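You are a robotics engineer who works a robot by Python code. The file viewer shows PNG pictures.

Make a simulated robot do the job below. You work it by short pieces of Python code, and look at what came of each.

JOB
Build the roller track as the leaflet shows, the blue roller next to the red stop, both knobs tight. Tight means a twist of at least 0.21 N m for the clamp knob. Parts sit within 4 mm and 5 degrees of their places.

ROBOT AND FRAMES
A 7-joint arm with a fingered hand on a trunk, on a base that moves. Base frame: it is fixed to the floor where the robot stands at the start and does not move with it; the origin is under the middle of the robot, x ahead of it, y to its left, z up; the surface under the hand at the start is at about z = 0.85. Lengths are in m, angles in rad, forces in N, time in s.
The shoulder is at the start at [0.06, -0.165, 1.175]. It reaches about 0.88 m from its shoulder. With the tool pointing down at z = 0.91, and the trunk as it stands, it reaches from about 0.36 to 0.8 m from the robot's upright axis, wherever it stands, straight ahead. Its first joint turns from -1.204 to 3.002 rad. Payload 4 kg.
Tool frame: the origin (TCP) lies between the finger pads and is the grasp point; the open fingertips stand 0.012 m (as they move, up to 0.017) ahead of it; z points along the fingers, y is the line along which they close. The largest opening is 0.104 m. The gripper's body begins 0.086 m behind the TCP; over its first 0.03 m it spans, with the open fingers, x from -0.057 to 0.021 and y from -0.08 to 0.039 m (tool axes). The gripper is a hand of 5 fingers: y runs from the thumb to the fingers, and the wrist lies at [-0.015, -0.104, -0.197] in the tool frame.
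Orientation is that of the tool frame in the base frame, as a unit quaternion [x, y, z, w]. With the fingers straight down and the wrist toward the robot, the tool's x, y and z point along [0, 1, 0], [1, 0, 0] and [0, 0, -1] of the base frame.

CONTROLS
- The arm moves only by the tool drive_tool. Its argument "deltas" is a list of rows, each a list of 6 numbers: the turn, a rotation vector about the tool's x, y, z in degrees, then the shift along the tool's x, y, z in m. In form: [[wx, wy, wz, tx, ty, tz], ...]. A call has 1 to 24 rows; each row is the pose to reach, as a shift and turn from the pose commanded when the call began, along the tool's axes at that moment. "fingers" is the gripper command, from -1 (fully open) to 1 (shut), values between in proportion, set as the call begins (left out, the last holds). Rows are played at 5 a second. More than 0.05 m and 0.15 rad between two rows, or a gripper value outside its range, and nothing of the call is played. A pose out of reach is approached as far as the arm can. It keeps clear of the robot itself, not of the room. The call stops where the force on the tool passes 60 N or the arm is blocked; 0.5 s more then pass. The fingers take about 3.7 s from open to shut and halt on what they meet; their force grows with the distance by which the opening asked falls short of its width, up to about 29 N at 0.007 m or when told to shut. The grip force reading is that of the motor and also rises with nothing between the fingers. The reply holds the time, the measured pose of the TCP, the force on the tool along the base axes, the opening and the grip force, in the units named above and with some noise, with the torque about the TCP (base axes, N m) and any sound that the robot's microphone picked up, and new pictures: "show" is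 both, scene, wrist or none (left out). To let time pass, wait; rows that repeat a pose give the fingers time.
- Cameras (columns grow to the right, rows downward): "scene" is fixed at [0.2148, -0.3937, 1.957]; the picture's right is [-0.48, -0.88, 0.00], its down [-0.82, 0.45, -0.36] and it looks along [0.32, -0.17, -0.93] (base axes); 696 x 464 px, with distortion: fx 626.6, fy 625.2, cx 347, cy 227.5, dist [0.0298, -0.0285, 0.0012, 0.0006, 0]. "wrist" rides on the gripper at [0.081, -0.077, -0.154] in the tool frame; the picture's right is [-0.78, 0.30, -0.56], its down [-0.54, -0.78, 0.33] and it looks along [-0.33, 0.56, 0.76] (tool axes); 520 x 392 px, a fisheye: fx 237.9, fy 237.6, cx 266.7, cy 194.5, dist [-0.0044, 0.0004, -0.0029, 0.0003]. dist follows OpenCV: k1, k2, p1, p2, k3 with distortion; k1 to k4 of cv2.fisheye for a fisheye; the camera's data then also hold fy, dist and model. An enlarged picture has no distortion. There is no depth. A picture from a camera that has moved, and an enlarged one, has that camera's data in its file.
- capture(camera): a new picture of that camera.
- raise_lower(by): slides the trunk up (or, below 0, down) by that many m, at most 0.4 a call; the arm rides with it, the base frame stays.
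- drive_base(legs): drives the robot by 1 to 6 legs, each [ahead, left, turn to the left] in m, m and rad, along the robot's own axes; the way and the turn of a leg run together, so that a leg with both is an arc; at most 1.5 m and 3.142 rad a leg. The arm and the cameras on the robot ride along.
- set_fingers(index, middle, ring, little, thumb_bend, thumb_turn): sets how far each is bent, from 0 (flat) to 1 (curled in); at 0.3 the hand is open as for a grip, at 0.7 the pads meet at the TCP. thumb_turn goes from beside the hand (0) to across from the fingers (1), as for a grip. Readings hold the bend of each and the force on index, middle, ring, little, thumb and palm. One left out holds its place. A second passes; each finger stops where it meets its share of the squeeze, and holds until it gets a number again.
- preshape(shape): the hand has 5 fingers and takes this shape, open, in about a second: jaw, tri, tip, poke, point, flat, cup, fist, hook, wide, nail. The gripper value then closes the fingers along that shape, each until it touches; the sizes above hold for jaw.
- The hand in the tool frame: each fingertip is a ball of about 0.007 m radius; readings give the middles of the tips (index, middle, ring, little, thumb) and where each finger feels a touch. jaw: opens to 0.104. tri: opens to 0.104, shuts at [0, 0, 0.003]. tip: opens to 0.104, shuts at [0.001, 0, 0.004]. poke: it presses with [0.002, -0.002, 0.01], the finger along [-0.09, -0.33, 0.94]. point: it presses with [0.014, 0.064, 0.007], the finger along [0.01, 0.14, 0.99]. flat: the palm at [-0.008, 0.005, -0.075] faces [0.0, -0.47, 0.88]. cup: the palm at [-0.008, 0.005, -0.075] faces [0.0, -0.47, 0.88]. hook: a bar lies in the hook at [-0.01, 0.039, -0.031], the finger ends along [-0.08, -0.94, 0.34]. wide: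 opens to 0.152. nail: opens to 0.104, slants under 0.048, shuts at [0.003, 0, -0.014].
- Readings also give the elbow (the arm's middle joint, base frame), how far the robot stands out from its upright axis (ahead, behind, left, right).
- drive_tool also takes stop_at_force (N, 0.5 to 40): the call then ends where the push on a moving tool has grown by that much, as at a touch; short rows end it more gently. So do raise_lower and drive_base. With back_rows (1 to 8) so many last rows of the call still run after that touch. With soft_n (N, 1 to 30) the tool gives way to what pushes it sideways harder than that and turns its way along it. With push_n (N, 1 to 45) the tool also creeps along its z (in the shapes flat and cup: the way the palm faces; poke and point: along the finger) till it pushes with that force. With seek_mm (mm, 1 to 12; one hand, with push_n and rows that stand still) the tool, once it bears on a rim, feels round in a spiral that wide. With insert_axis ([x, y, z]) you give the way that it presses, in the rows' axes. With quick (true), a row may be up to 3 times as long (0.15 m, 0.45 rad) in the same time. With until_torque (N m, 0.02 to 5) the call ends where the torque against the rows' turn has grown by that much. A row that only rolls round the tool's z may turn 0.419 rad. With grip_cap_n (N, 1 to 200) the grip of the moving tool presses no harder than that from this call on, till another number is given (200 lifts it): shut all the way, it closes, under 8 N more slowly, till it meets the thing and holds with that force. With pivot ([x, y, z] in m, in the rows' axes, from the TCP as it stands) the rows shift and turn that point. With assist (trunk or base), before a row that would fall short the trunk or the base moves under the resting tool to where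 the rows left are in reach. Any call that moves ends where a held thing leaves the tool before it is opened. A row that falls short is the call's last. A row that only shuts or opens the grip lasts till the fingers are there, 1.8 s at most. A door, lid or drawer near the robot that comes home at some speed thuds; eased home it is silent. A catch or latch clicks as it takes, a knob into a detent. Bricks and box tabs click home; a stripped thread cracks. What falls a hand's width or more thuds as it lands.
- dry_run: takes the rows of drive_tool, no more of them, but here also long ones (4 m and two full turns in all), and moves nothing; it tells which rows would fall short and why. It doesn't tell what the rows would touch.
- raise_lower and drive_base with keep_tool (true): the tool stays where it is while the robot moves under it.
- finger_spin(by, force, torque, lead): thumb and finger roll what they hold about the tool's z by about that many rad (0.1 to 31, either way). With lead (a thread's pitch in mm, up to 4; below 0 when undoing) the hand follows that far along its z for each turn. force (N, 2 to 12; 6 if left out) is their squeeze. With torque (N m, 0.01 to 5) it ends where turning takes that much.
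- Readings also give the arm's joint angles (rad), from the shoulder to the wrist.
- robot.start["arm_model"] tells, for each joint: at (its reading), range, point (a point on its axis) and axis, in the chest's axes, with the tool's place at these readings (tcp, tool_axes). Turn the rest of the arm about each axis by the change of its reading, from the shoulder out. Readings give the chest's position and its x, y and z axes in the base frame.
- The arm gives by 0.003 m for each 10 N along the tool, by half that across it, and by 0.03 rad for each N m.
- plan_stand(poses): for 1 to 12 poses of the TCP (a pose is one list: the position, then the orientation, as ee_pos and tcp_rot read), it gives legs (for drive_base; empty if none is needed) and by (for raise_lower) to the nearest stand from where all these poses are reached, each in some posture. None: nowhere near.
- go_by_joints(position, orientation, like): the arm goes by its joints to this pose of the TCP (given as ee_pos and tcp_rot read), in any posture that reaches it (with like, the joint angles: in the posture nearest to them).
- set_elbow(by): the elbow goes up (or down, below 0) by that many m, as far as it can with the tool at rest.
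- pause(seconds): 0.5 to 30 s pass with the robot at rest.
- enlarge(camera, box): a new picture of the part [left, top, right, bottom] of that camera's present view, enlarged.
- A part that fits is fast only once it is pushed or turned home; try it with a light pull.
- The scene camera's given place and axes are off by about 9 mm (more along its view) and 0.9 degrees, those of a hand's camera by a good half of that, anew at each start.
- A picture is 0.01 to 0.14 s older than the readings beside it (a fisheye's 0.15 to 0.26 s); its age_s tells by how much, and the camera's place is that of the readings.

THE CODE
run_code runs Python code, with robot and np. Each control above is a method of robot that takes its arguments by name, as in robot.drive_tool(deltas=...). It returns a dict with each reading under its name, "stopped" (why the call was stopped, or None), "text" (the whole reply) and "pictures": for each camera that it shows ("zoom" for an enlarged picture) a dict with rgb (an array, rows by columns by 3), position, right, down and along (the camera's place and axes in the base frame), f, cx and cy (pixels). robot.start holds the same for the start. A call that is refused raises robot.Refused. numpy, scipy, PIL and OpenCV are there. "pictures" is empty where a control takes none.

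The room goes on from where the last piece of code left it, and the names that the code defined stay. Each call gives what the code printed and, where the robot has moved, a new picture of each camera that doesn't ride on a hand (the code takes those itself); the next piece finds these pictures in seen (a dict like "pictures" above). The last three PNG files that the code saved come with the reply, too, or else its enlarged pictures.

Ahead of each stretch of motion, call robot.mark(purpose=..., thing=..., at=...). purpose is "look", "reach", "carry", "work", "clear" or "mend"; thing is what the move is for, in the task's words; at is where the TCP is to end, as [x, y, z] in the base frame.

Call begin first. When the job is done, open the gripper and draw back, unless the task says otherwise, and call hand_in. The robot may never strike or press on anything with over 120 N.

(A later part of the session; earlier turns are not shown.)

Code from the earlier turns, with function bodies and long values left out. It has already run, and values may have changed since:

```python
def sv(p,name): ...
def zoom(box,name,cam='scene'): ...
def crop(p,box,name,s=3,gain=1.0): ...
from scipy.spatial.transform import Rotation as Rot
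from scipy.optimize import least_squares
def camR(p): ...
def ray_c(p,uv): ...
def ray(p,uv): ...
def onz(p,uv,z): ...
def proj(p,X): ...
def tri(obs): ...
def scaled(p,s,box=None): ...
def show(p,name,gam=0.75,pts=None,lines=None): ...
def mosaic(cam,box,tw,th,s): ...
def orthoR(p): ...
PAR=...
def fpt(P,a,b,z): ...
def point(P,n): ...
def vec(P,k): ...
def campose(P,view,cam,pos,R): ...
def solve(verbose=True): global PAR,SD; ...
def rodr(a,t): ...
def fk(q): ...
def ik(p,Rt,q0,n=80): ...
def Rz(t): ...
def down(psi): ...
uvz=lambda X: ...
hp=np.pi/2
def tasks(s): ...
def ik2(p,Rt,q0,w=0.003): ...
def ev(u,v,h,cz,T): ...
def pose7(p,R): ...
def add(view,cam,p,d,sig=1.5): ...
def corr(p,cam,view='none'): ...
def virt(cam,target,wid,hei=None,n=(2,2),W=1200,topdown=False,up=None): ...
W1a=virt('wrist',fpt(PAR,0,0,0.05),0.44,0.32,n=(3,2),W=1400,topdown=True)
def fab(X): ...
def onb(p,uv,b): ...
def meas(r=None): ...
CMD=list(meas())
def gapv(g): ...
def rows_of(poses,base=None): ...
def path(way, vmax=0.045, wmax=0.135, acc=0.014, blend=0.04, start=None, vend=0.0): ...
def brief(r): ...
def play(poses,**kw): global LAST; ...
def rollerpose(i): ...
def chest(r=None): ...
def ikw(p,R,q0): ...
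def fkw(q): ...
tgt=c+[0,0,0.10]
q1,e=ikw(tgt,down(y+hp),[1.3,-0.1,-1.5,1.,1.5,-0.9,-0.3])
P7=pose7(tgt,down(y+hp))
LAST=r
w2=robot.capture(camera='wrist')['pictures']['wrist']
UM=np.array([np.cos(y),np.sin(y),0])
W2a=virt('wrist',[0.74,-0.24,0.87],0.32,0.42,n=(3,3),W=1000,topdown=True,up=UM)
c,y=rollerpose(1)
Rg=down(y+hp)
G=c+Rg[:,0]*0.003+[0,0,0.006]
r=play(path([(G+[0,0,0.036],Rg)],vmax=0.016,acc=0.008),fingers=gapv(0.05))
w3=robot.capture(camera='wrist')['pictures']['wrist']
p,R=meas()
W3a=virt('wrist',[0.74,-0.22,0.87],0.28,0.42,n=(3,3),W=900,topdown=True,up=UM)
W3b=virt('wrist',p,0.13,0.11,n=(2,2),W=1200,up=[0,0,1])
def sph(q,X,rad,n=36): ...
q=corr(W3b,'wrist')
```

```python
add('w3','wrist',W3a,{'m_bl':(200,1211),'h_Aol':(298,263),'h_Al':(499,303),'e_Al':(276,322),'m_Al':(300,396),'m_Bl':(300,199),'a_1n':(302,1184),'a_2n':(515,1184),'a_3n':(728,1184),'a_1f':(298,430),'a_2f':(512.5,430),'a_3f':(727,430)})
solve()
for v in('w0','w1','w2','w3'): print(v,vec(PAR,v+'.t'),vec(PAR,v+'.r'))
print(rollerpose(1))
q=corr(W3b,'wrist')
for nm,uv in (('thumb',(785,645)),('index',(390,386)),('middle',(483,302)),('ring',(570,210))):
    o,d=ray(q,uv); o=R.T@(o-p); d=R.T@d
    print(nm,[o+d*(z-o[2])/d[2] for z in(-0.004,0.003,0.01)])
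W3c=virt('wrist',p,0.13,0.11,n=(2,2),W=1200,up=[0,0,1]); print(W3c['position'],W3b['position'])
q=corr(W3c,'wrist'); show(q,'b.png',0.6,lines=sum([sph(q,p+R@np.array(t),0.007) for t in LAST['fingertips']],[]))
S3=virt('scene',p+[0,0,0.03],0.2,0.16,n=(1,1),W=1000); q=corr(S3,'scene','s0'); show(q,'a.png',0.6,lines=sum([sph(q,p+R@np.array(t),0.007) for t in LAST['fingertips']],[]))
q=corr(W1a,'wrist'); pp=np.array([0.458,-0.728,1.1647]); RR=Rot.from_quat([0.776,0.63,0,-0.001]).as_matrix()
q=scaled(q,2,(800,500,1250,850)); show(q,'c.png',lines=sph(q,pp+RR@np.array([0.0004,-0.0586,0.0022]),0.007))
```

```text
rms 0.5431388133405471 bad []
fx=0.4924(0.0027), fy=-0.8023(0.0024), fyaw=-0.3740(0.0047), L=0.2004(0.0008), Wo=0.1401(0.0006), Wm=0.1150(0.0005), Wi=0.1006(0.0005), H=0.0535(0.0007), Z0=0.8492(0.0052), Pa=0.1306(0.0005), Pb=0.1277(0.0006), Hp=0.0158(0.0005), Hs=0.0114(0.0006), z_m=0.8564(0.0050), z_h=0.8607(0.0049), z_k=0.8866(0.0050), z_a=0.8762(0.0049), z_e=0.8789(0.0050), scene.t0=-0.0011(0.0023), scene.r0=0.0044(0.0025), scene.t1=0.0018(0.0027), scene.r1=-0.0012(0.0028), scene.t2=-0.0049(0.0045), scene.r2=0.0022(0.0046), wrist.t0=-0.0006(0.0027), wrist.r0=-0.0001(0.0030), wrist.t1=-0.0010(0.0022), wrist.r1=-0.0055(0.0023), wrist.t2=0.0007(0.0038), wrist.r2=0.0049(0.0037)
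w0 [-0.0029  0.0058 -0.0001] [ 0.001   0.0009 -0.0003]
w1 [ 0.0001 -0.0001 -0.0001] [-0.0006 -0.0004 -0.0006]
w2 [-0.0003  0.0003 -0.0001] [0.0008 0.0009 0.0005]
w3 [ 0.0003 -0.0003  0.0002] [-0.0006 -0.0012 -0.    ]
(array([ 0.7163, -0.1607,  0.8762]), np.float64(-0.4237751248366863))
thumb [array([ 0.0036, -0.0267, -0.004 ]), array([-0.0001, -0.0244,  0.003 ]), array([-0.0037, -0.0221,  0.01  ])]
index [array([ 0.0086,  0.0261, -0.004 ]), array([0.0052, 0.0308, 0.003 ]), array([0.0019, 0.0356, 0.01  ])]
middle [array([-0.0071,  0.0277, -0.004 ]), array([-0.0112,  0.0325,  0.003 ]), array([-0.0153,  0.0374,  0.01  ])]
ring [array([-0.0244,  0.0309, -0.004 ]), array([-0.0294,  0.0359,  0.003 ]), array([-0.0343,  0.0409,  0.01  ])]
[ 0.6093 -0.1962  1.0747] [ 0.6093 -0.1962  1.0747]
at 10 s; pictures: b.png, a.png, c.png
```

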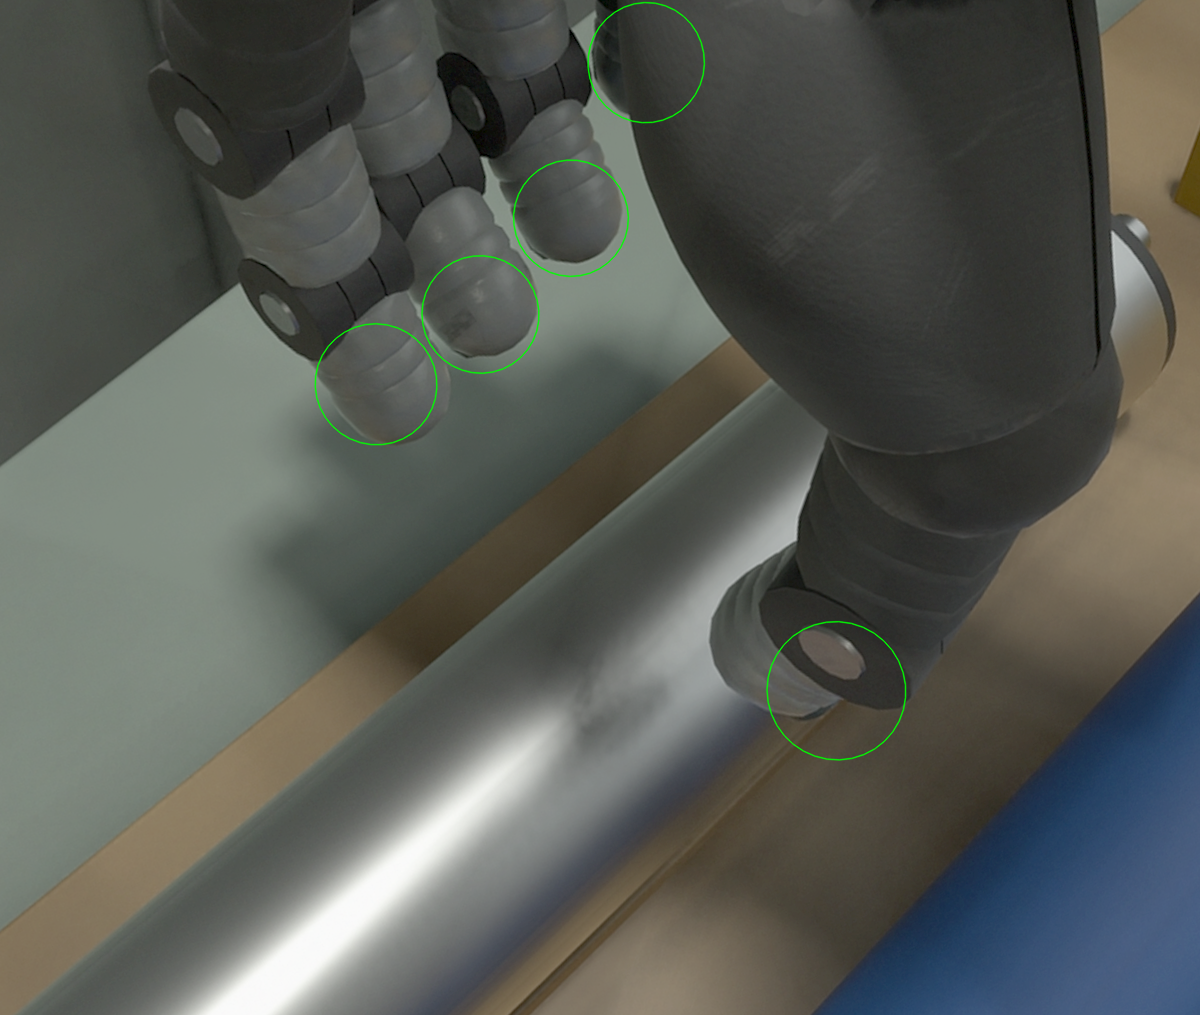

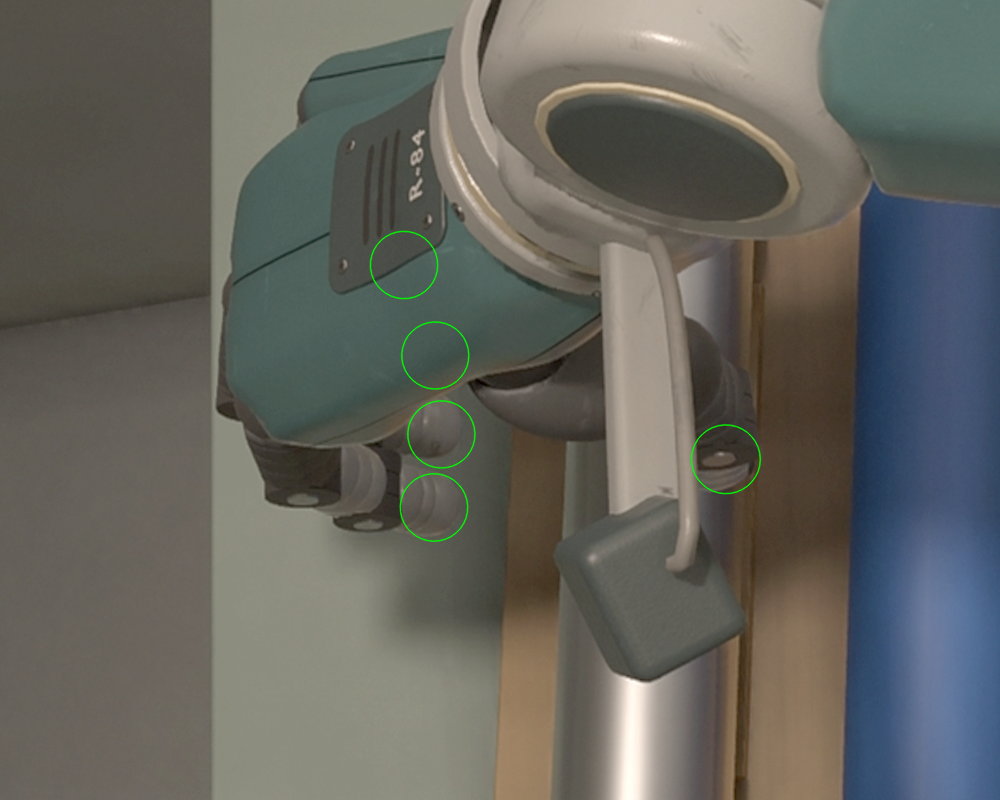

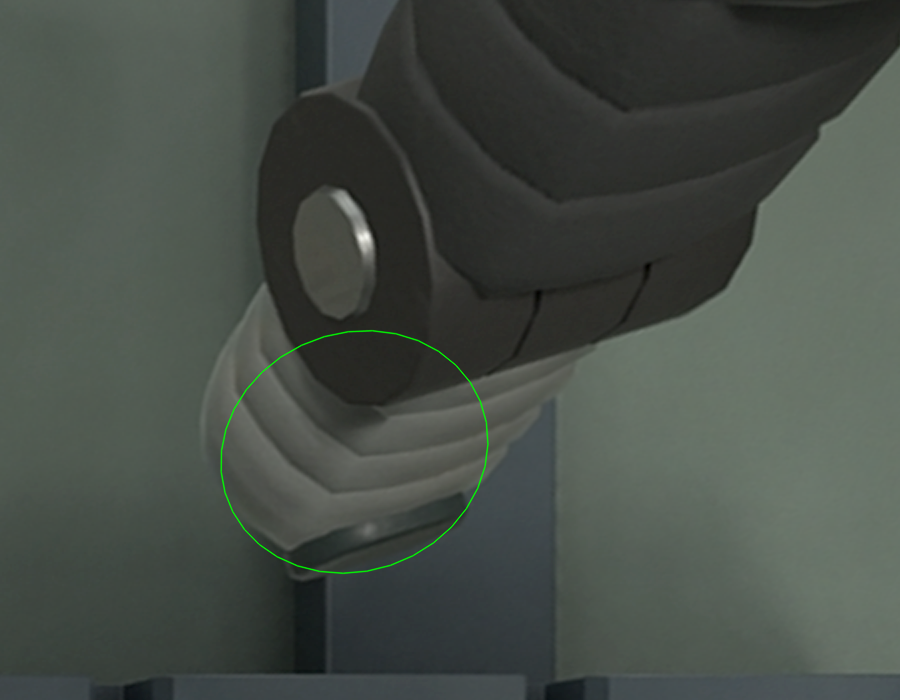

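```python
r=robot.pause(seconds=0.5); LAST=r; brief(r); print(r['fingertips'],r['bend'])
p,R=meas()
W3c=virt('wrist',p,0.13,0.11,n=(2,2),W=900,up=[0,0,1]); print(W3c['position'],R.T@(W3c['position']-p))
q=corr(W3c,'wrist'); show(q,'b.png',0.6,lines=sum([sph(q,p+R@np.array(t),0.007) for t in LAST['fingertips']],[]))
```

```text
t 10.4 pos [ 0.7124 -0.1588  0.9213] cmd-meas [ 0.0002 -0.0013 -0.001 ] [-0.0052 -0.005  -0.0031] F [-0.2, 0.6, 0.4] M [0.03, 0.02, -0.02] gap 0.0493 gf 0.0 ff [0.0, 0.0, 0.0, 0.0, 0.0, 0.0] q [1.426, -0.14, -1.532, 1.026, 1.567, -0.911, -0.246] STOP: None
    ['mean force: [-0.18, 0.24, -0.04]']
[[0.0058, 0.0328, 0.0038], [-0.0103, 0.0322, 0.0042], [-0.0264, 0.0328, 0.0001], [-0.0421, 0.0354, -0.0129], [0.0002, -0.034, 0.0034]] [0.51, 0.51, 0.5, 0.51, 0.5, 1.0]
[ 0.6093 -0.1964  1.0748] [ 0.0798 -0.076  -0.1532]
at 10 s; pictures: scene, b.png
```

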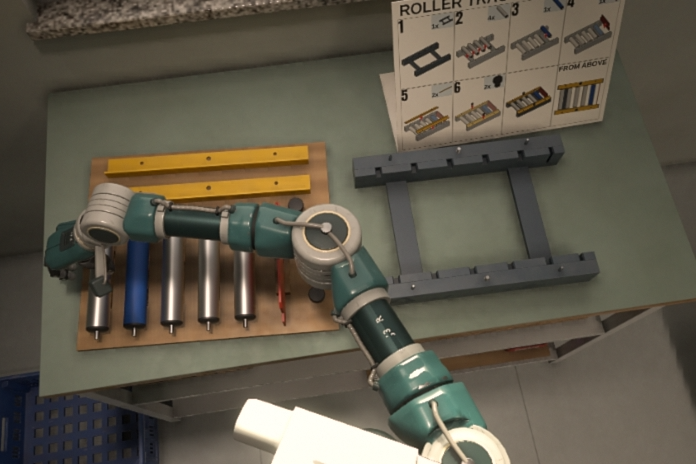

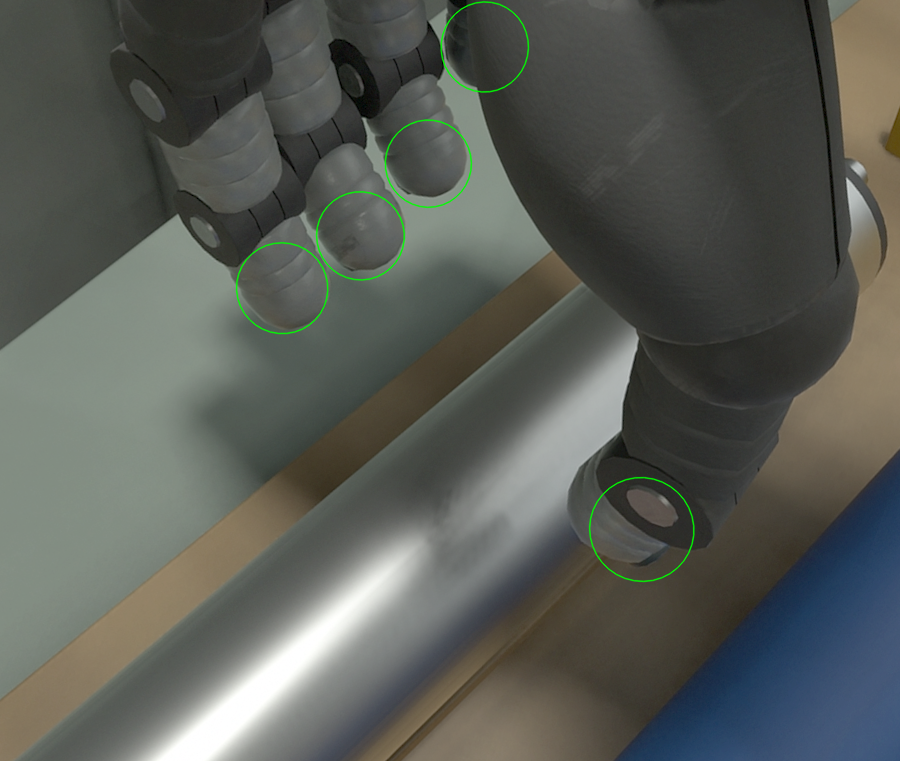

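```python
def comp(p,R):
    pm,Rm=meas(); return np.array(p)+CMD[0]-pm, CMD[1]@Rm.T@R
c,y=rollerpose(1); G=np.array([*(c+Rg[:,0]*0.004)[:2],0.879])
r=play(path([comp(G,Rg)],vmax=0.012,acc=0.006),stop_at_force=6)
if not r['stopped']:
    r=play([tuple(CMD)]*3,fingers=1,grip_cap_n=18); print(r['text'])
    p,R=meas()
    W4=virt('wrist',[*c[:2],0.877],0.16,0.28,n=(2,3),W=700,topdown=True,up=UM); show(W4,'a.png')
```

```text
t 12.6 pos [ 0.7124 -0.1611  0.8777] cmd-meas [0.0004 0.0008 0.0003] [-0.0048 -0.0031  0.0021] F [-0.1, 0.0, 0.4] M [-0.03, 0.0, 0.02] gap 0.0493 gf 0.1 ff [0.0, 0.0, 0.1, 0.0, 0.1, 0.1] q [1.353, -0.143, -1.56, 1.004, 1.517, -0.857, -0.258] STOP: None
    ["joints allow a turn about the tool's z of: [1.396, -0.524]"]
t 14.1 pos [ 0.7113 -0.1605  0.8772] cmd-meas [0.0015 0.0002 0.0008] [-0.0039  0.0009  0.0002] F [0.3, 0.2, 0.3] M [0.02, -0.06, 0.07] gap 0.0295 gf 18.1 ff [9.8, 4.3, 2.0, 2.0, 17.1, 0.0] q [1.353, -0.143, -1.562, 1.005, 1.515, -0.855, -0.262] STOP: None
    ['mean force: [-0.01, 0.29, 0.09]', 'touch: [[0.0045, 0.017, 0.0018], [-0.0109, 0.0159, 0.0013], [-0.0286, 0.0158, -0.0015], [-0.0429, 0.0156, -0.0096], [0.0013, -0.0194, 0.0014]]', "joints allow a turn about the tool's z of: [1.396, -0.524]"]
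time: 14.1
ee_pos: [0.7113, -0.1605, 0.8772]
tcp_rot: [0.212, 0.977, 0.0, 0.003]
force: [0.3, 0.2, 0.3]
mean force: [-0.01, 0.29, 0.09]
moment: [0.02, -0.06, 0.07]
finger_gap: 0.0295
gripper_force: 18.1
shape: jaw
bend: [0.6, 0.6, 0.6, 0.62, 0.57, 1.0]
finger forces: [9.8, 4.3, 2.0, 2.0, 17.1, 0.0]
fingertips: [[0.0049, 0.0214, 0.0045], [-0.0109, 0.0213, 0.0038], [-0.0276, 0.021, -0.0001], [-0.0436, 0.0192, -0.0128], [0.0019, -0.0243, 0.003]]
touch: [[0.0045, 0.017, 0.0018], [-0.0109, 0.0159, 0.0013], [-0.0286, 0.0158, -0.0015], [-0.0429, 0.0156, -0.0096], [0.0013, -0.0194, 0.0014]]
joint angles: [1.353, -0.143, -1.562, 1.005, 1.515, -0.855, -0.262]
elbow: [0.4737, -0.5076, 1.1058]
joints allow a turn about the tool's z of: [1.396, -0.524]
trunk travel left (down, up): [-0.67, 0.24]
robot x, y, heading: [0.1141, -0.3309, -0.212]
stands out: [0.61, 0.24, 0.349, 0.24]
chest position: [0.123, -0.3339, 1.1784]
chest axes: [[0.9783, -0.2073, -0.0032], [0.2073, 0.9783, 0.0], [0.0032, -0.0007, 1.0]]
at 14 s; pictures: scene, a.png
```

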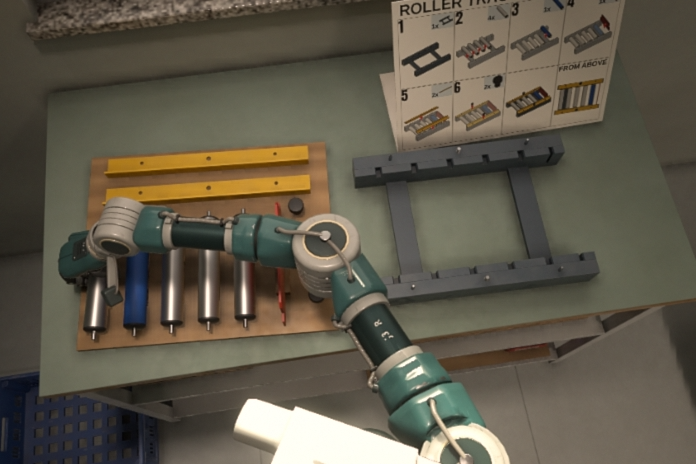

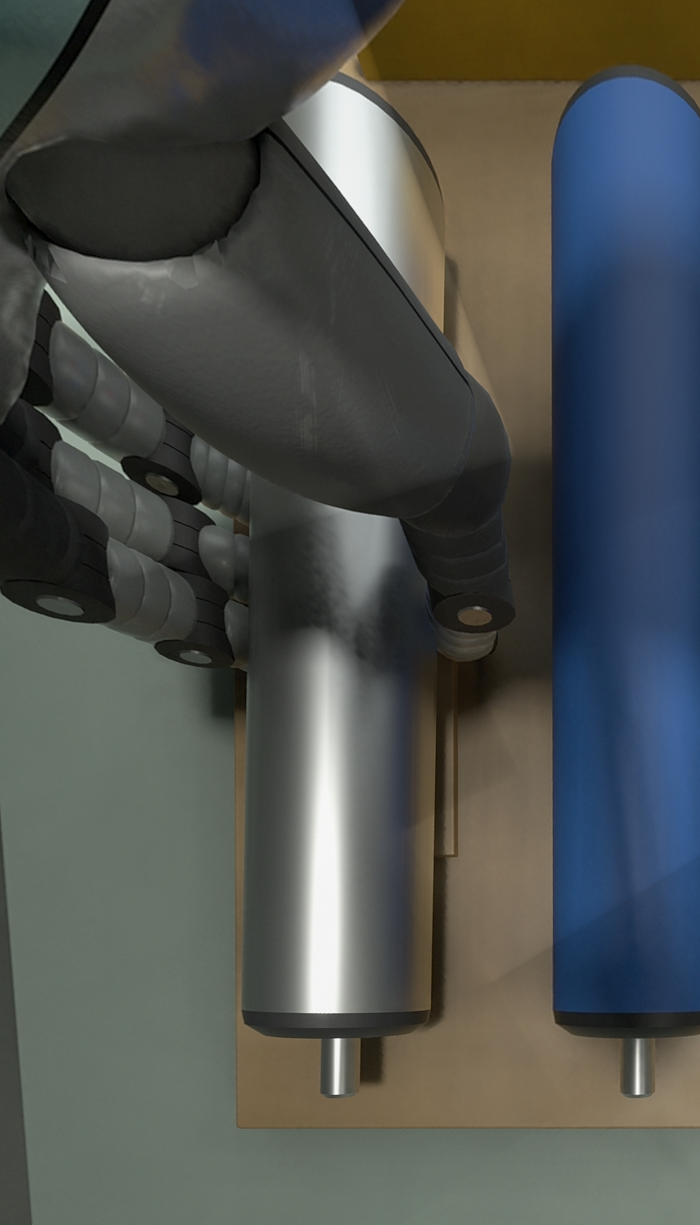

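```python
NA=[-0.155,-0.087,-0.019,0.049,0.117]; SLOT=0.175
def dry(ps):
    if len(ps)>24: ps=[ps[int(i)] for i in np.linspace(0,len(ps)-1,24)]
    t=robot.dry_run(deltas=rows_of(ps))['text']; print(t.split('\n')[0]); return 'would fall short: row' not in t
def carry_path(dst,Rd,ztop,**kw):
    p0,R0=CMD; a=p0.copy(); a[2]=ztop; b=np.array(dst,float).copy(); b[2]=ztop
    return path([(a,R0),(b,Rd),(dst,Rd)],**kw)
Rp=down(PAR['fyaw']+hp+0.017); dst=fpt(PAR,NA[3],-0.005,0.044)
ps=carry_path(dst+[0,0,0.04],Rp,1.0); print(len(ps))
if dry(ps):
    robot.mark(purpose='carry',thing='first steel roller',at=[float(x) for x in dst])
    r=play(ps+ps[-1:]); print(r['fingertips'])
    W5=virt('wrist',fpt(PAR,NA[3]-0.08,0,0.053),0.38,0.32,n=(3,3),W=1400,topdown=True); show(W5,'a.png')
    S5=virt('scene',fpt(PAR,NA[3],0,0.053),0.24,0.32,n=(2,3),W=900,topdown=True); show(S5,'b.png')
```

```text
23
every row is in reach
t 19.9 pos [ 0.4705 -0.8453  0.9353] cmd-meas [-0.0007 -0.0007 -0.0021] [0.0004 0.002  0.0009] F [0.0, 0.6, -2.0] M [0.02, 0.0, -0.01] gap 0.0285 gf 18.4 ff [8.3, 4.3, 2.0, 2.2, 17.5, 0.0] q [1.213, 1.417, -1.272, 1.393, 2.169, -1.447, -1.517] STOP: None
    ['touch: [[0.0062, 0.0159, 0.0018], [-0.011, 0.0163, 0.002], [-0.0267, 0.0161, -0.0006], [-0.0432, 0.0141, -0.0098], [0.0001, -0.0195, 0.0014]]', "joints allow a turn about the tool's z of: [4.014, -1.745]"]
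[[0.0057, 0.0204, 0.0033], [-0.0109, 0.0213, 0.0038], [-0.0267, 0.0205, -0.0002], [-0.0436, 0.0192, -0.0128], [0.0005, -0.0236, 0.0025]]
at 20 s; pictures: scene, a.png, b.png
```

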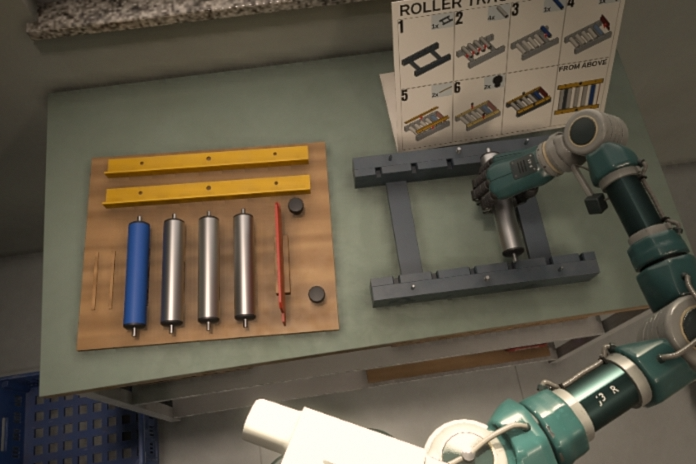

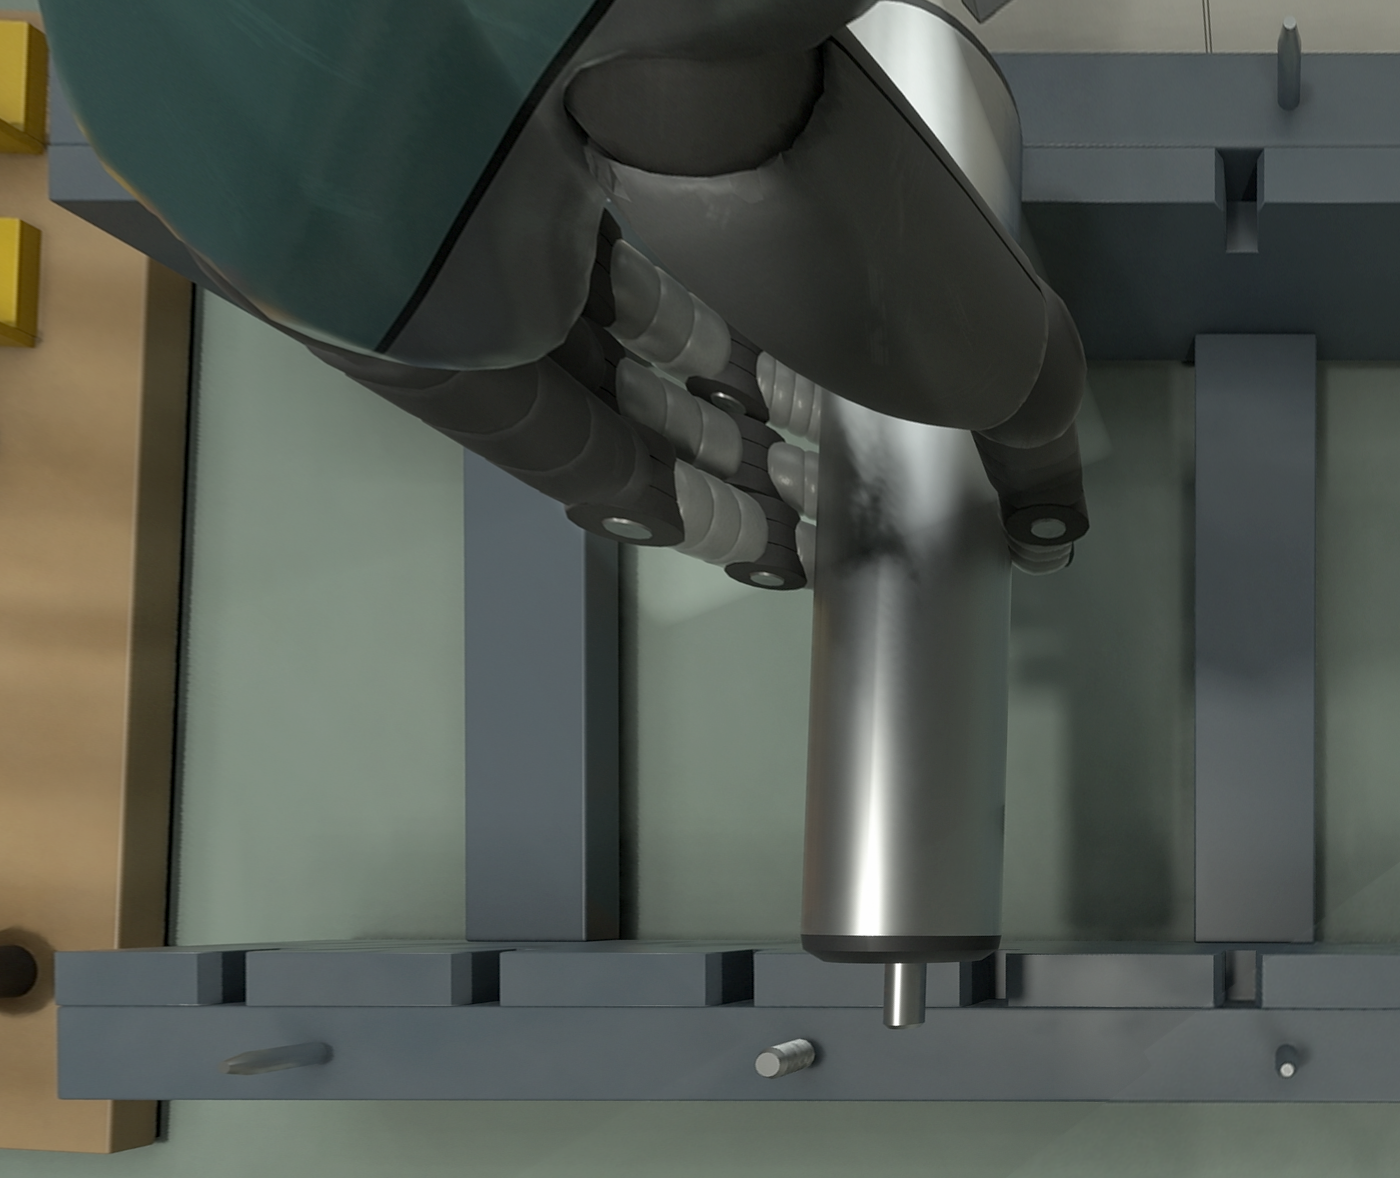

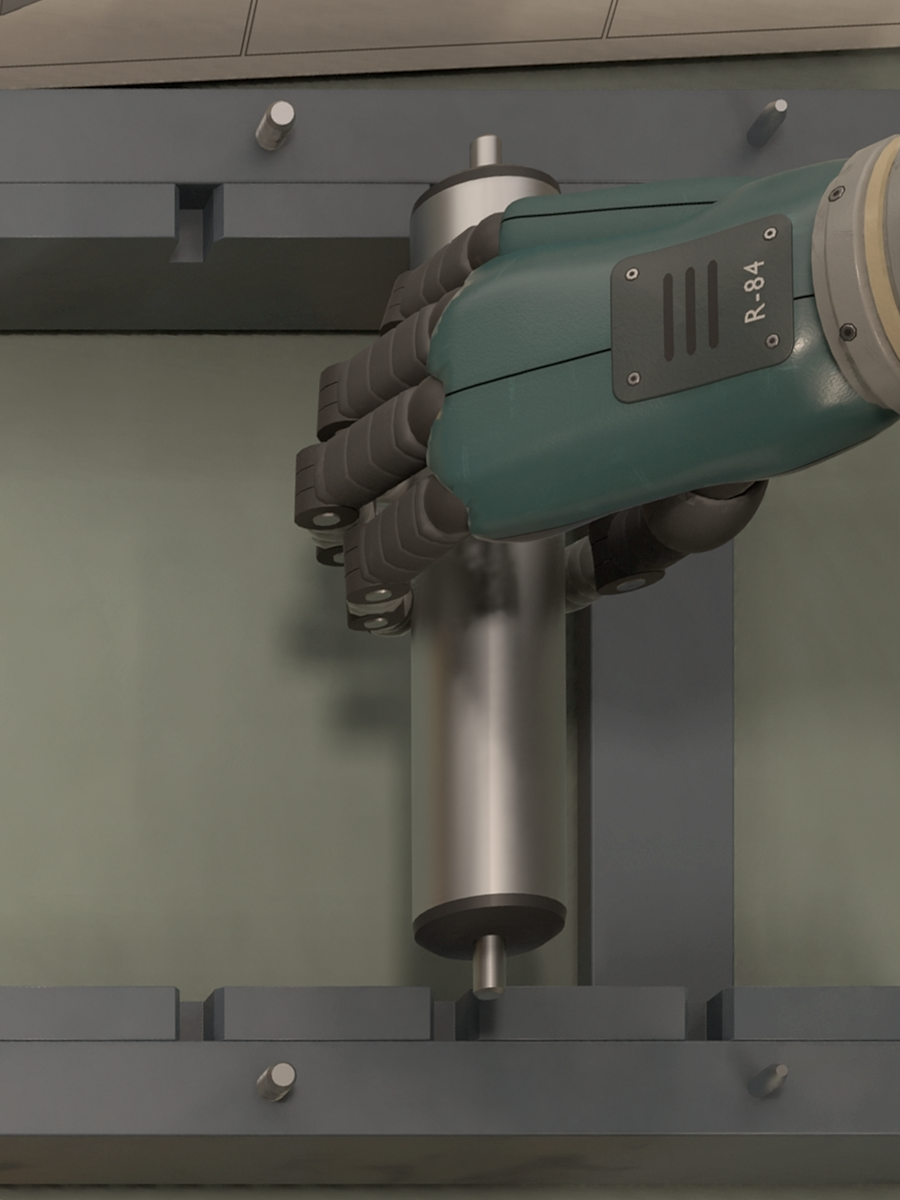

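```python
add('w5','wrist',W5,{'F_il':(49,199),'F_ml':(48,143),'N_il':(55,951),'N_ml':(56,1005),'N_ol':(58,1098),'N_pl':(229,1067),'N_s':(768,1063),'N_pr':(1287,1070),'F_pr':(1290,23)},2)
solve()
for v in('w0','w1','w2','w3','w5'): print(v,vec(PAR,v+'.t'),vec(PAR,v+'.r'))
print([np.linalg.norm(point(PAR,'a_%dn'%i)-point(PAR,'a_%df'%i)) for i in range(1,6)])
def rayf(q,uv):
    o,d=ray(q,uv); a=fab(o); return a,fab(o+d)-a
def fit_roller(ends,sil,x0,HL=0.1125,RAD=0.019):
    def res(x):
        c=x[:3]; ax=np.array([-np.sin(x[3])*np.cos(x[4]),np.cos(x[3])*np.cos(x[4]),np.sin(x[4])]); out=[]
        for q,s,uv in ends:
            o,d=rayf(q,uv); X=c+s*HL*ax-o; out+=list(X-d*(X@d))
        for q,uvs in sil:
            for uv in uvs:
                o,d=rayf(q,uv); n=np.cross(d,ax); out.append(abs((c-o)@n)/np.linalg.norm(n)-RAD)
        return np.array(out)*1000
    r=least_squares(res,np.r_[x0,0,0]); print('roller a,b,z,yaw,pitch',r.x,'res',np.round(r.fun,1)); return r.x
qw=corr(W5,'wrist','w5'); qs=corr(S5,'scene','s0')
X=fit_roller([(qw,-1,(904,1025)),(qs,-1,(490,994)),(qs,1,(486,140))],[(qw,[(821,400),(802,935),(1021,130),(1011,580),(1001,935)]),(qs,[(411,215),(413,920),(566,620),(567,905)])],fab(meas()[0]))
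print(fab(meas()[0])); p,R=meas(); print(R.T@(W5['position']-p),(R.T@W5['R0']).T.ravel())
```

```text
rms 0.5405969327018015 bad []
fx=0.4916(0.0008), fy=-0.8003(0.0008), fyaw=-0.3736(0.0013), L=0.1996(0.0003), Wo=0.1396(0.0003), Wm=0.1146(0.0003), Wi=0.1002(0.0002), H=0.0533(0.0006), Z0=0.8518(0.0046), Pa=0.1301(0.0002), Pb=0.1273(0.0002), Hp=0.0158(0.0004), Hs=0.0115(0.0006), z_m=0.8586(0.0045), z_h=0.8629(0.0045), z_k=0.8888(0.0046), z_a=0.8782(0.0045), z_e=0.8810(0.0046), scene.t0=-0.0012(0.0022), scene.r0=0.0047(0.0024), scene.t1=0.0027(0.0026), scene.r1=-0.0015(0.0022), scene.t2=-0.0035(0.0043), scene.r2=0.0018(0.0019), wrist.t0=-0.0013(0.0025), wrist.r0=0.0005(0.0015), wrist.t1=-0.0013(0.0016), wrist.r1=-0.0052(0.0017), wrist.t2=-0.0009(0.0035), wrist.r2=0.0040(0.0013)
w0 [-0.0025  0.0044 -0.0003] [ 0.0013  0.0013 -0.0006]
w1 [ 0.0001 -0.0001 -0.0002] [-0.0004 -0.0003 -0.0011]
w2 [-0.0003  0.0003  0.    ] [0.0009 0.0008 0.0004]
w3 [ 0.0003 -0.0002  0.0005] [-0.0005 -0.0015 -0.0002]
w5 [-0.     -0.0001  0.    ] [ 0.0002 -0.0002  0.0009]
[np.float64(0.2249407616830676), np.float64(0.22504327249079303), np.float64(0.2252506715751728), np.float64(0.22584793017563257), np.float64(0.22584236483155826)]
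roller a,b,z,yaw,pitch [ 0.0482 -0.0002  0.0847 -0.0098 -0.0387] res [ 0.2  0.2 -0.1 -0.   0.  -0.   0.2 -0.2 -0.1 -0.4 -0.2 -0.1  0.1 -0.2 -0.1 -0.1 -0.  -0.1]
[ 0.0496 -0.0032  0.0835]
[ 0.0808 -0.0763 -0.153 ] [-0.7769  0.2949 -0.5563 -0.5334 -0.7777  0.3327 -0.3346  0.5552  0.7615]
at 20 s; pictures: none, as the robot has not moved
```

```python
def FR(): # frame axes a,b,z as columns in the base frame
    c,s=np.cos(PAR['fyaw']),np.sin(PAR['fyaw']); return np.array([[s,c,0],[-c,s,0],[0,0,1.]])
def objR(yaw,pitch,roll=0): return FR()@Rz(yaw)@rodr([1,0,0],pitch)@rodr([0,1,0],roll)@FR().T
def retarget(X,tg):
    # commanded pose that brings the held thing (centre X[:3], yaw, pitch, roll) to tg, square to the frame
    D=objR(*X[3:]).T; return fpt(PAR,*tg)+D@(CMD[0]-fpt(PAR,*X[:3])),D@CMD[1]
P1=retarget(X,(NA[3],0,0.070)); P2=retarget(X,(NA[3],0,0.0435))
ps=path([P1,P2],vmax=0.006,acc=0.003,blend=0.005,wmax=0.03); print(len(ps))
r=play(ps+ps[-1:]*2,stop_at_force=6); print(fab(meas()[0]))
W6=virt('wrist',fpt(PAR,NA[3],0,0.053),0.2,0.3,n=(2,3),W=700,topdown=True); show(W6,'a.png')
S6=virt('scene',fpt(PAR,NA[3],0,0.053),0.2,0.3,n=(1,3),W=700,topdown=True); show(S6,'b.png')
```

```text
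9
t 22.3 pos [ 0.4703 -0.8455  0.8932] cmd-meas [-0.0004 -0.0014 -0.0013] [ 0.0019 -0.0023  0.0026] F [-0.3, -0.1, 0.0] M [-0.04, -0.05, 0.02] gap 0.0283 gf 17.7 ff [8.2, 4.0, 1.8, 2.3, 16.3, 0.0] q [1.225, 1.417, -1.408, 1.388, 2.206, -1.326, -1.618] STOP: None
    ['mean force: [-0.35, -0.03, -0.49]', 'touch: [[0.0053, 0.0162, 0.0022], [-0.0107, 0.016, 0.0023], [-0.0263, 0.0167, -0.001], [-0.0424, 0.0144, -0.0101], [-0.0001, -0.0195, 0.0006]]', "joints allow a turn about the tool's z of: [4.014, -1.745]"]
[ 0.0499 -0.0033  0.0414]
at 22 s; pictures: scene, a.png, b.png
```

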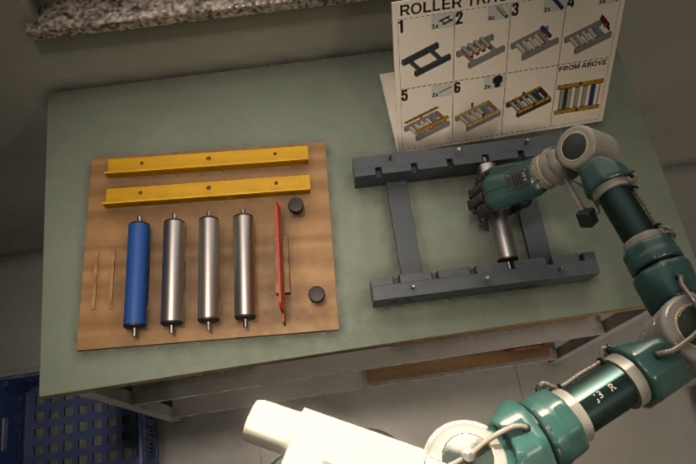

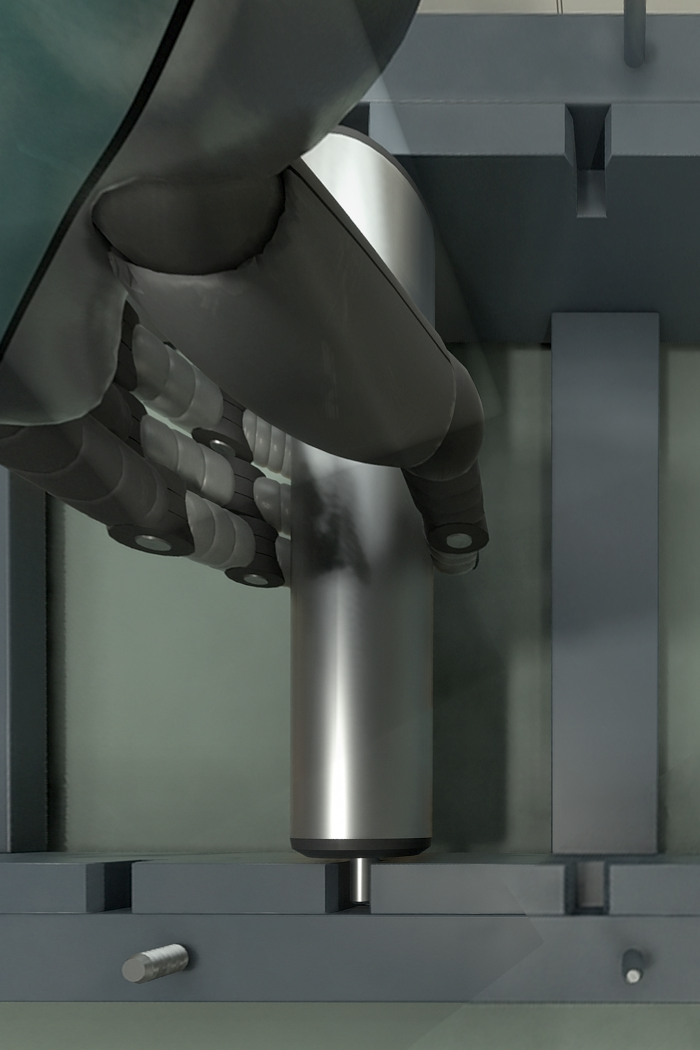

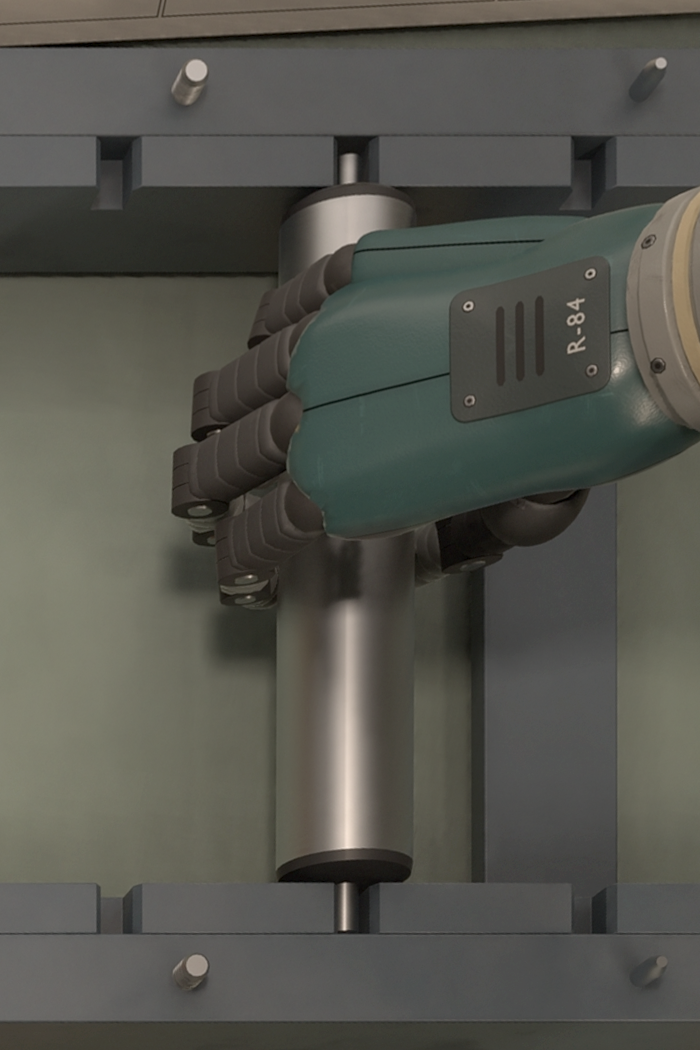

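```python
p5,R5=np.array([0.4705,-0.8453,0.9353]),Rp
for nm,a,b in(('idx DIP',(766,578),(376,623)),('idx PIP',(627,527),(378,595)),('thumb IP',(1048,527),(631,584))):
    X_,e=tri([(qw,a),(qs,b)]); print(nm,R5.T@(X_-p5),e)
for nm,uv,z in(('mid PIP',(327,519),-0.032),('mid DIP',(340,557),-0.01)): print(nm,R5.T@(onz(qs,uv,p5[2]-z)-p5))
```

```text
idx DIP [ 0.0132  0.032  -0.0059] [0.0, 0.0]
idx PIP [ 0.0154  0.0387 -0.0304] [0.0001, 0.0001]
thumb IP [ 0.0073 -0.031  -0.0136] [0.0, 0.0]
mid PIP [-0.0032  0.0517 -0.032 ]
mid DIP [-0.0024  0.0422 -0.01  ]
at 22 s; pictures: none, as the robot has not moved
```

```python
q3w=corr(W3b,'wrist','w3'); q3s=corr(S3,'scene','s0'); p3=np.array([0.7124,-0.1586,0.9212])
for nm,a,b in(('idx DIP',(280,315),(368,524)),('idx PIP',(198,137),(305,499)),('thumb IP',(830,652),(718,458))):
    X_,e=tri([(q3w,a),(q3s,b)]); print(nm,Rg.T@(X_-p3),e)
def tilted(psi,al): # finger side raised by al
    R=down(psi); Rt=R@rodr([1,0,0],-al); assert Rt[2,1]*al>=0; return Rt
def grasp_pose(i,al,dz=0.0):
    c,y=rollerpose(i); R=tilted(y+hp,al); return c+R@np.array([0.002,0.001,-0.002])+[0,0,dz],R
robot.mark(purpose='clear',thing='first steel roller',at=[float(x) for x in CMD[0]])
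r=play([tuple(CMD)],fingers=gapv(0.043)); print(r['fingertips'])
G,Rg2=grasp_pose(3,np.radians(10),0.004)
ps=carry_path(G+[0,0,0.034],Rg2,0.995,blend=0.035); print(len(ps))
if dry(ps):
    robot.mark(purpose='reach',thing='second steel roller',at=[float(x) for x in G])
    r=play(ps+ps[-1:]); print(r['fingertips']); p,R=meas()
    W7=virt('wrist',[*G[:2],0.877],0.22,0.28,n=(2,3),W=900,topdown=True,up=UM); show(W7,'a.png')
    S7=virt('scene',G+[0,0,0.03],0.2,0.16,n=(1,1),W=1000,topdown=True,up=UM); show(S7,'b.png',0.6)
```

```text
idx DIP [ 0.0111  0.0437 -0.0038] [0.0009, 0.0009]
idx PIP [ 0.0147  0.0451 -0.0326] [0.0007, 0.0007]
thumb IP [ 0.0054 -0.0343 -0.0116] [0.0012, 0.0012]
t 23.5 pos [ 0.4704 -0.8455  0.8931] cmd-meas [-0.0005 -0.0014 -0.0012] [ 0.0019 -0.0023  0.0026] F [-0.7, -0.4, -0.4] M [0.0, 0.02, -0.01] gap 0.0417 gf 0.0 ff [0.1, 0.0, 0.0, 0.0, 0.1, 0.0] q [1.225, 1.417, -1.408, 1.388, 2.204, -1.328, -1.616] STOP: None
    ['mean force: [-0.45, 0.42, 0.02]', "joints allow a turn about the tool's z of: [4.014, -1.745]"]
[[0.0058, 0.0286, 0.0044], [-0.0109, 0.0284, 0.0036], [-0.0275, 0.0294, -0.0003], [-0.0426, 0.0315, -0.0115], [0.0, -0.0307, 0.0035]]
20
every row is in reach
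t 28.7 pos [ 0.6595 -0.2757  0.9199] cmd-meas [ 0.0009 -0.0005 -0.0015] [-0.0013  0.0014  0.0036] F [-0.1, 0.5, 0.1] M [0.01, -0.03, -0.01] gap 0.042 gf 0.0 ff [0.1, 0.0, 0.0, 0.1, 0.0, 0.0] q [1.377, 0.354, -1.545, 1.602, 1.503, -0.719, -0.161] STOP: None
    ["joints allow a turn about the tool's z of: [3.142, -2.618]"]
[[0.0058, 0.0286, 0.0044], [-0.0111, 0.0285, 0.0041], [-0.0275, 0.0294, -0.0003], [-0.0426, 0.0315, -0.0115], [0.0, -0.0307, 0.0035]]
at 29 s; pictures: scene, a.png, b.png
```

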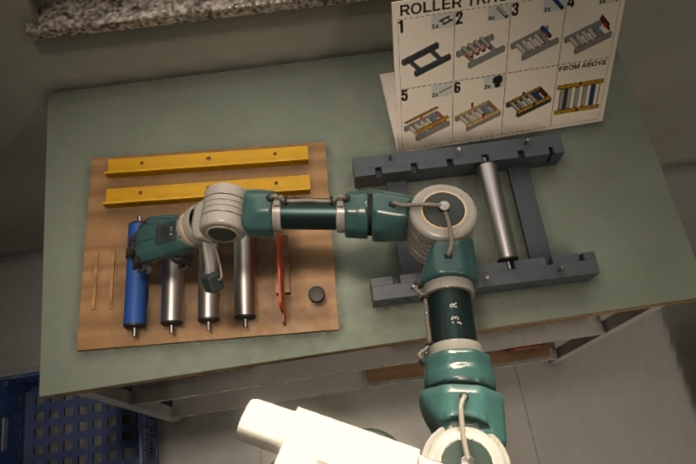

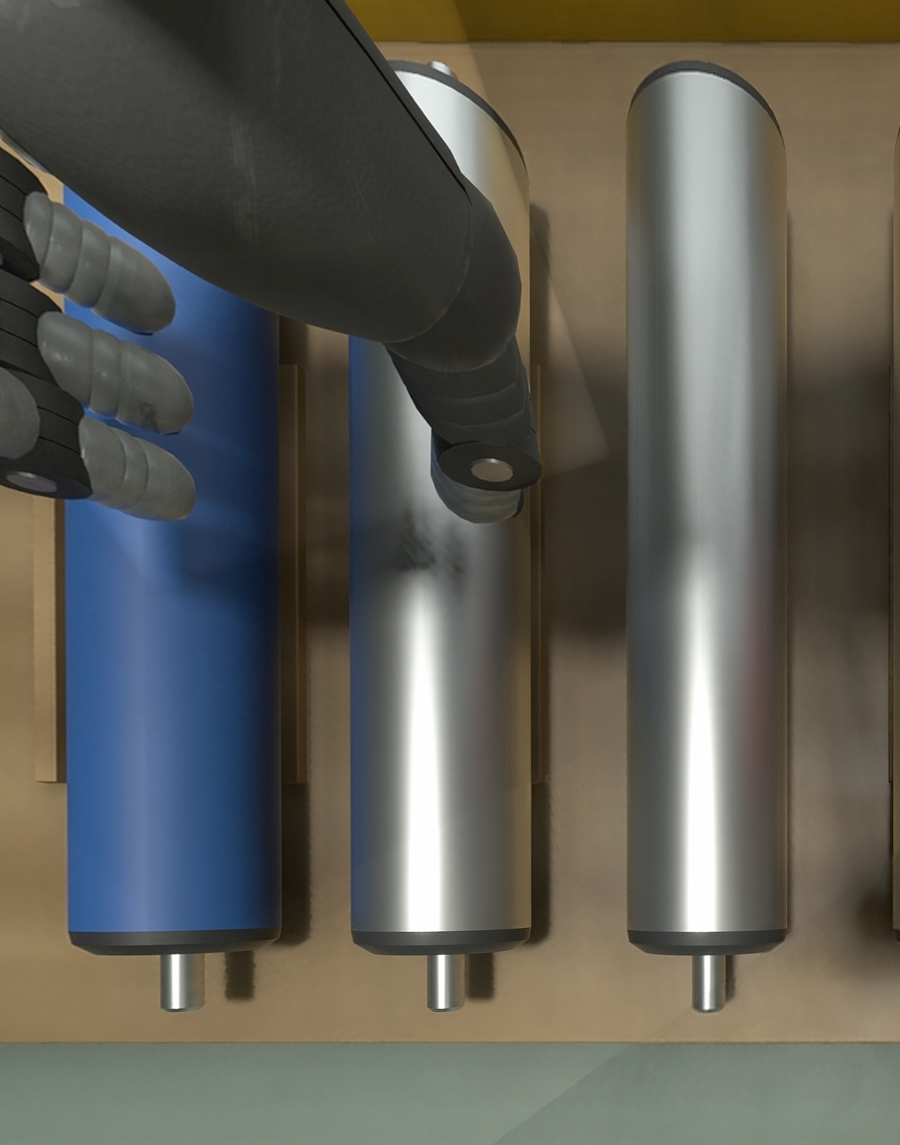

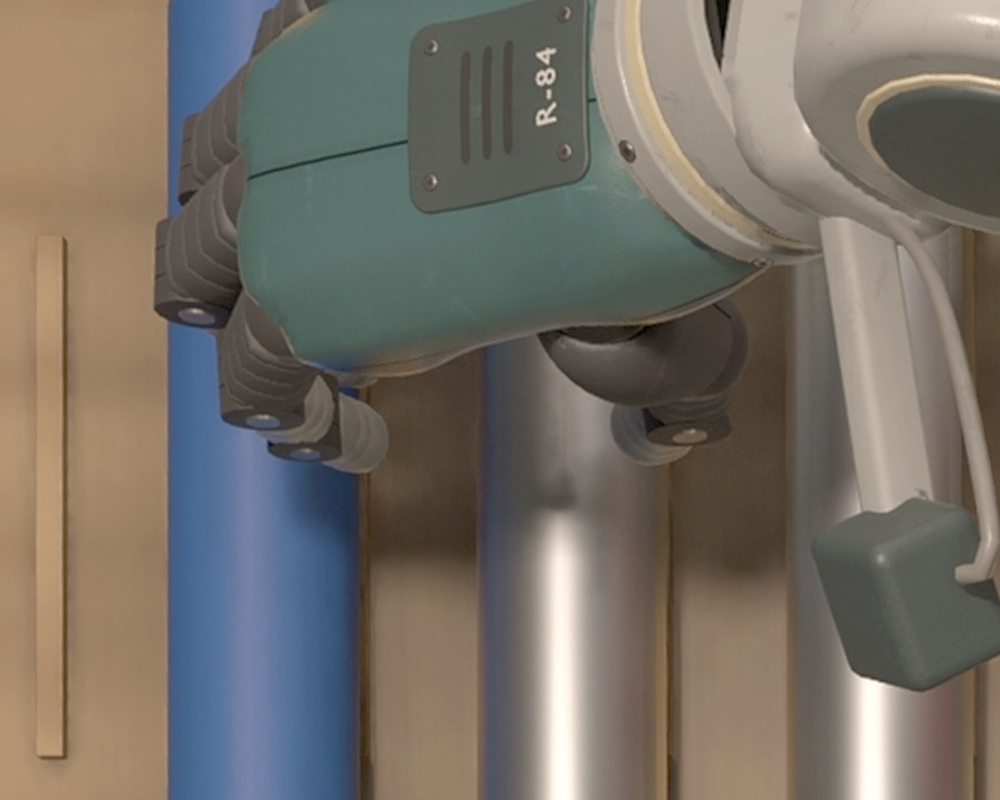

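```python
add('w7','wrist',W7,{'a_2n':(183,1010),'a_3n':(446,1010),'a_4n':(709,1010),'a_3f':(440,72)},2)
solve(False); print(vec(PAR,'w7.t'),vec(PAR,'w7.r'),PAR['Z0'],SD['Z0'])
qw=corr(W7,'wrist','w7'); qs=corr(S7,'scene','s0'); c,y=rollerpose(3); Rm=down(y+hp)
for nm,a,b in(('idx DIP',(30,482),(305,454)),('idx tip',(155,482),(355,437)),('thumb IP',(492,470),(689,436)),('thumb tip',(476,480),(653,425))):
    X_,e=tri([(qw,a),(qs,b)]); print(nm,Rm.T@(X_-c),e)
p,R=meas(); print([Rm.T@(p+R@np.array(t)-c) for t in LAST['fingertips']])
```

```text
rms 0.540461204862912 bad []
[-0.0004 -0.     -0.0001] [-0.0001  0.0009 -0.0001] 0.8546822218403736 0.0034630033567583304
idx DIP [ 0.016   0.0378 -0.0555] [0.0, 0.0]
idx tip [ 0.0067  0.0332 -0.0386] [0.0002, 0.0002]
thumb IP [ 0.0109 -0.0366 -0.0504] [0.0001, 0.0001]
thumb tip [ 0.003  -0.0251 -0.0333] [0.0002, 0.0002]
[array([ 0.0089,  0.0296, -0.0394]), array([-0.008 ,  0.0294, -0.0397]), array([-0.0244,  0.0295, -0.0442]), array([-0.0395,  0.0295, -0.0556]), array([ 0.0033, -0.0289, -0.0299])]
at 29 s; pictures: none, as the robot has not moved
```

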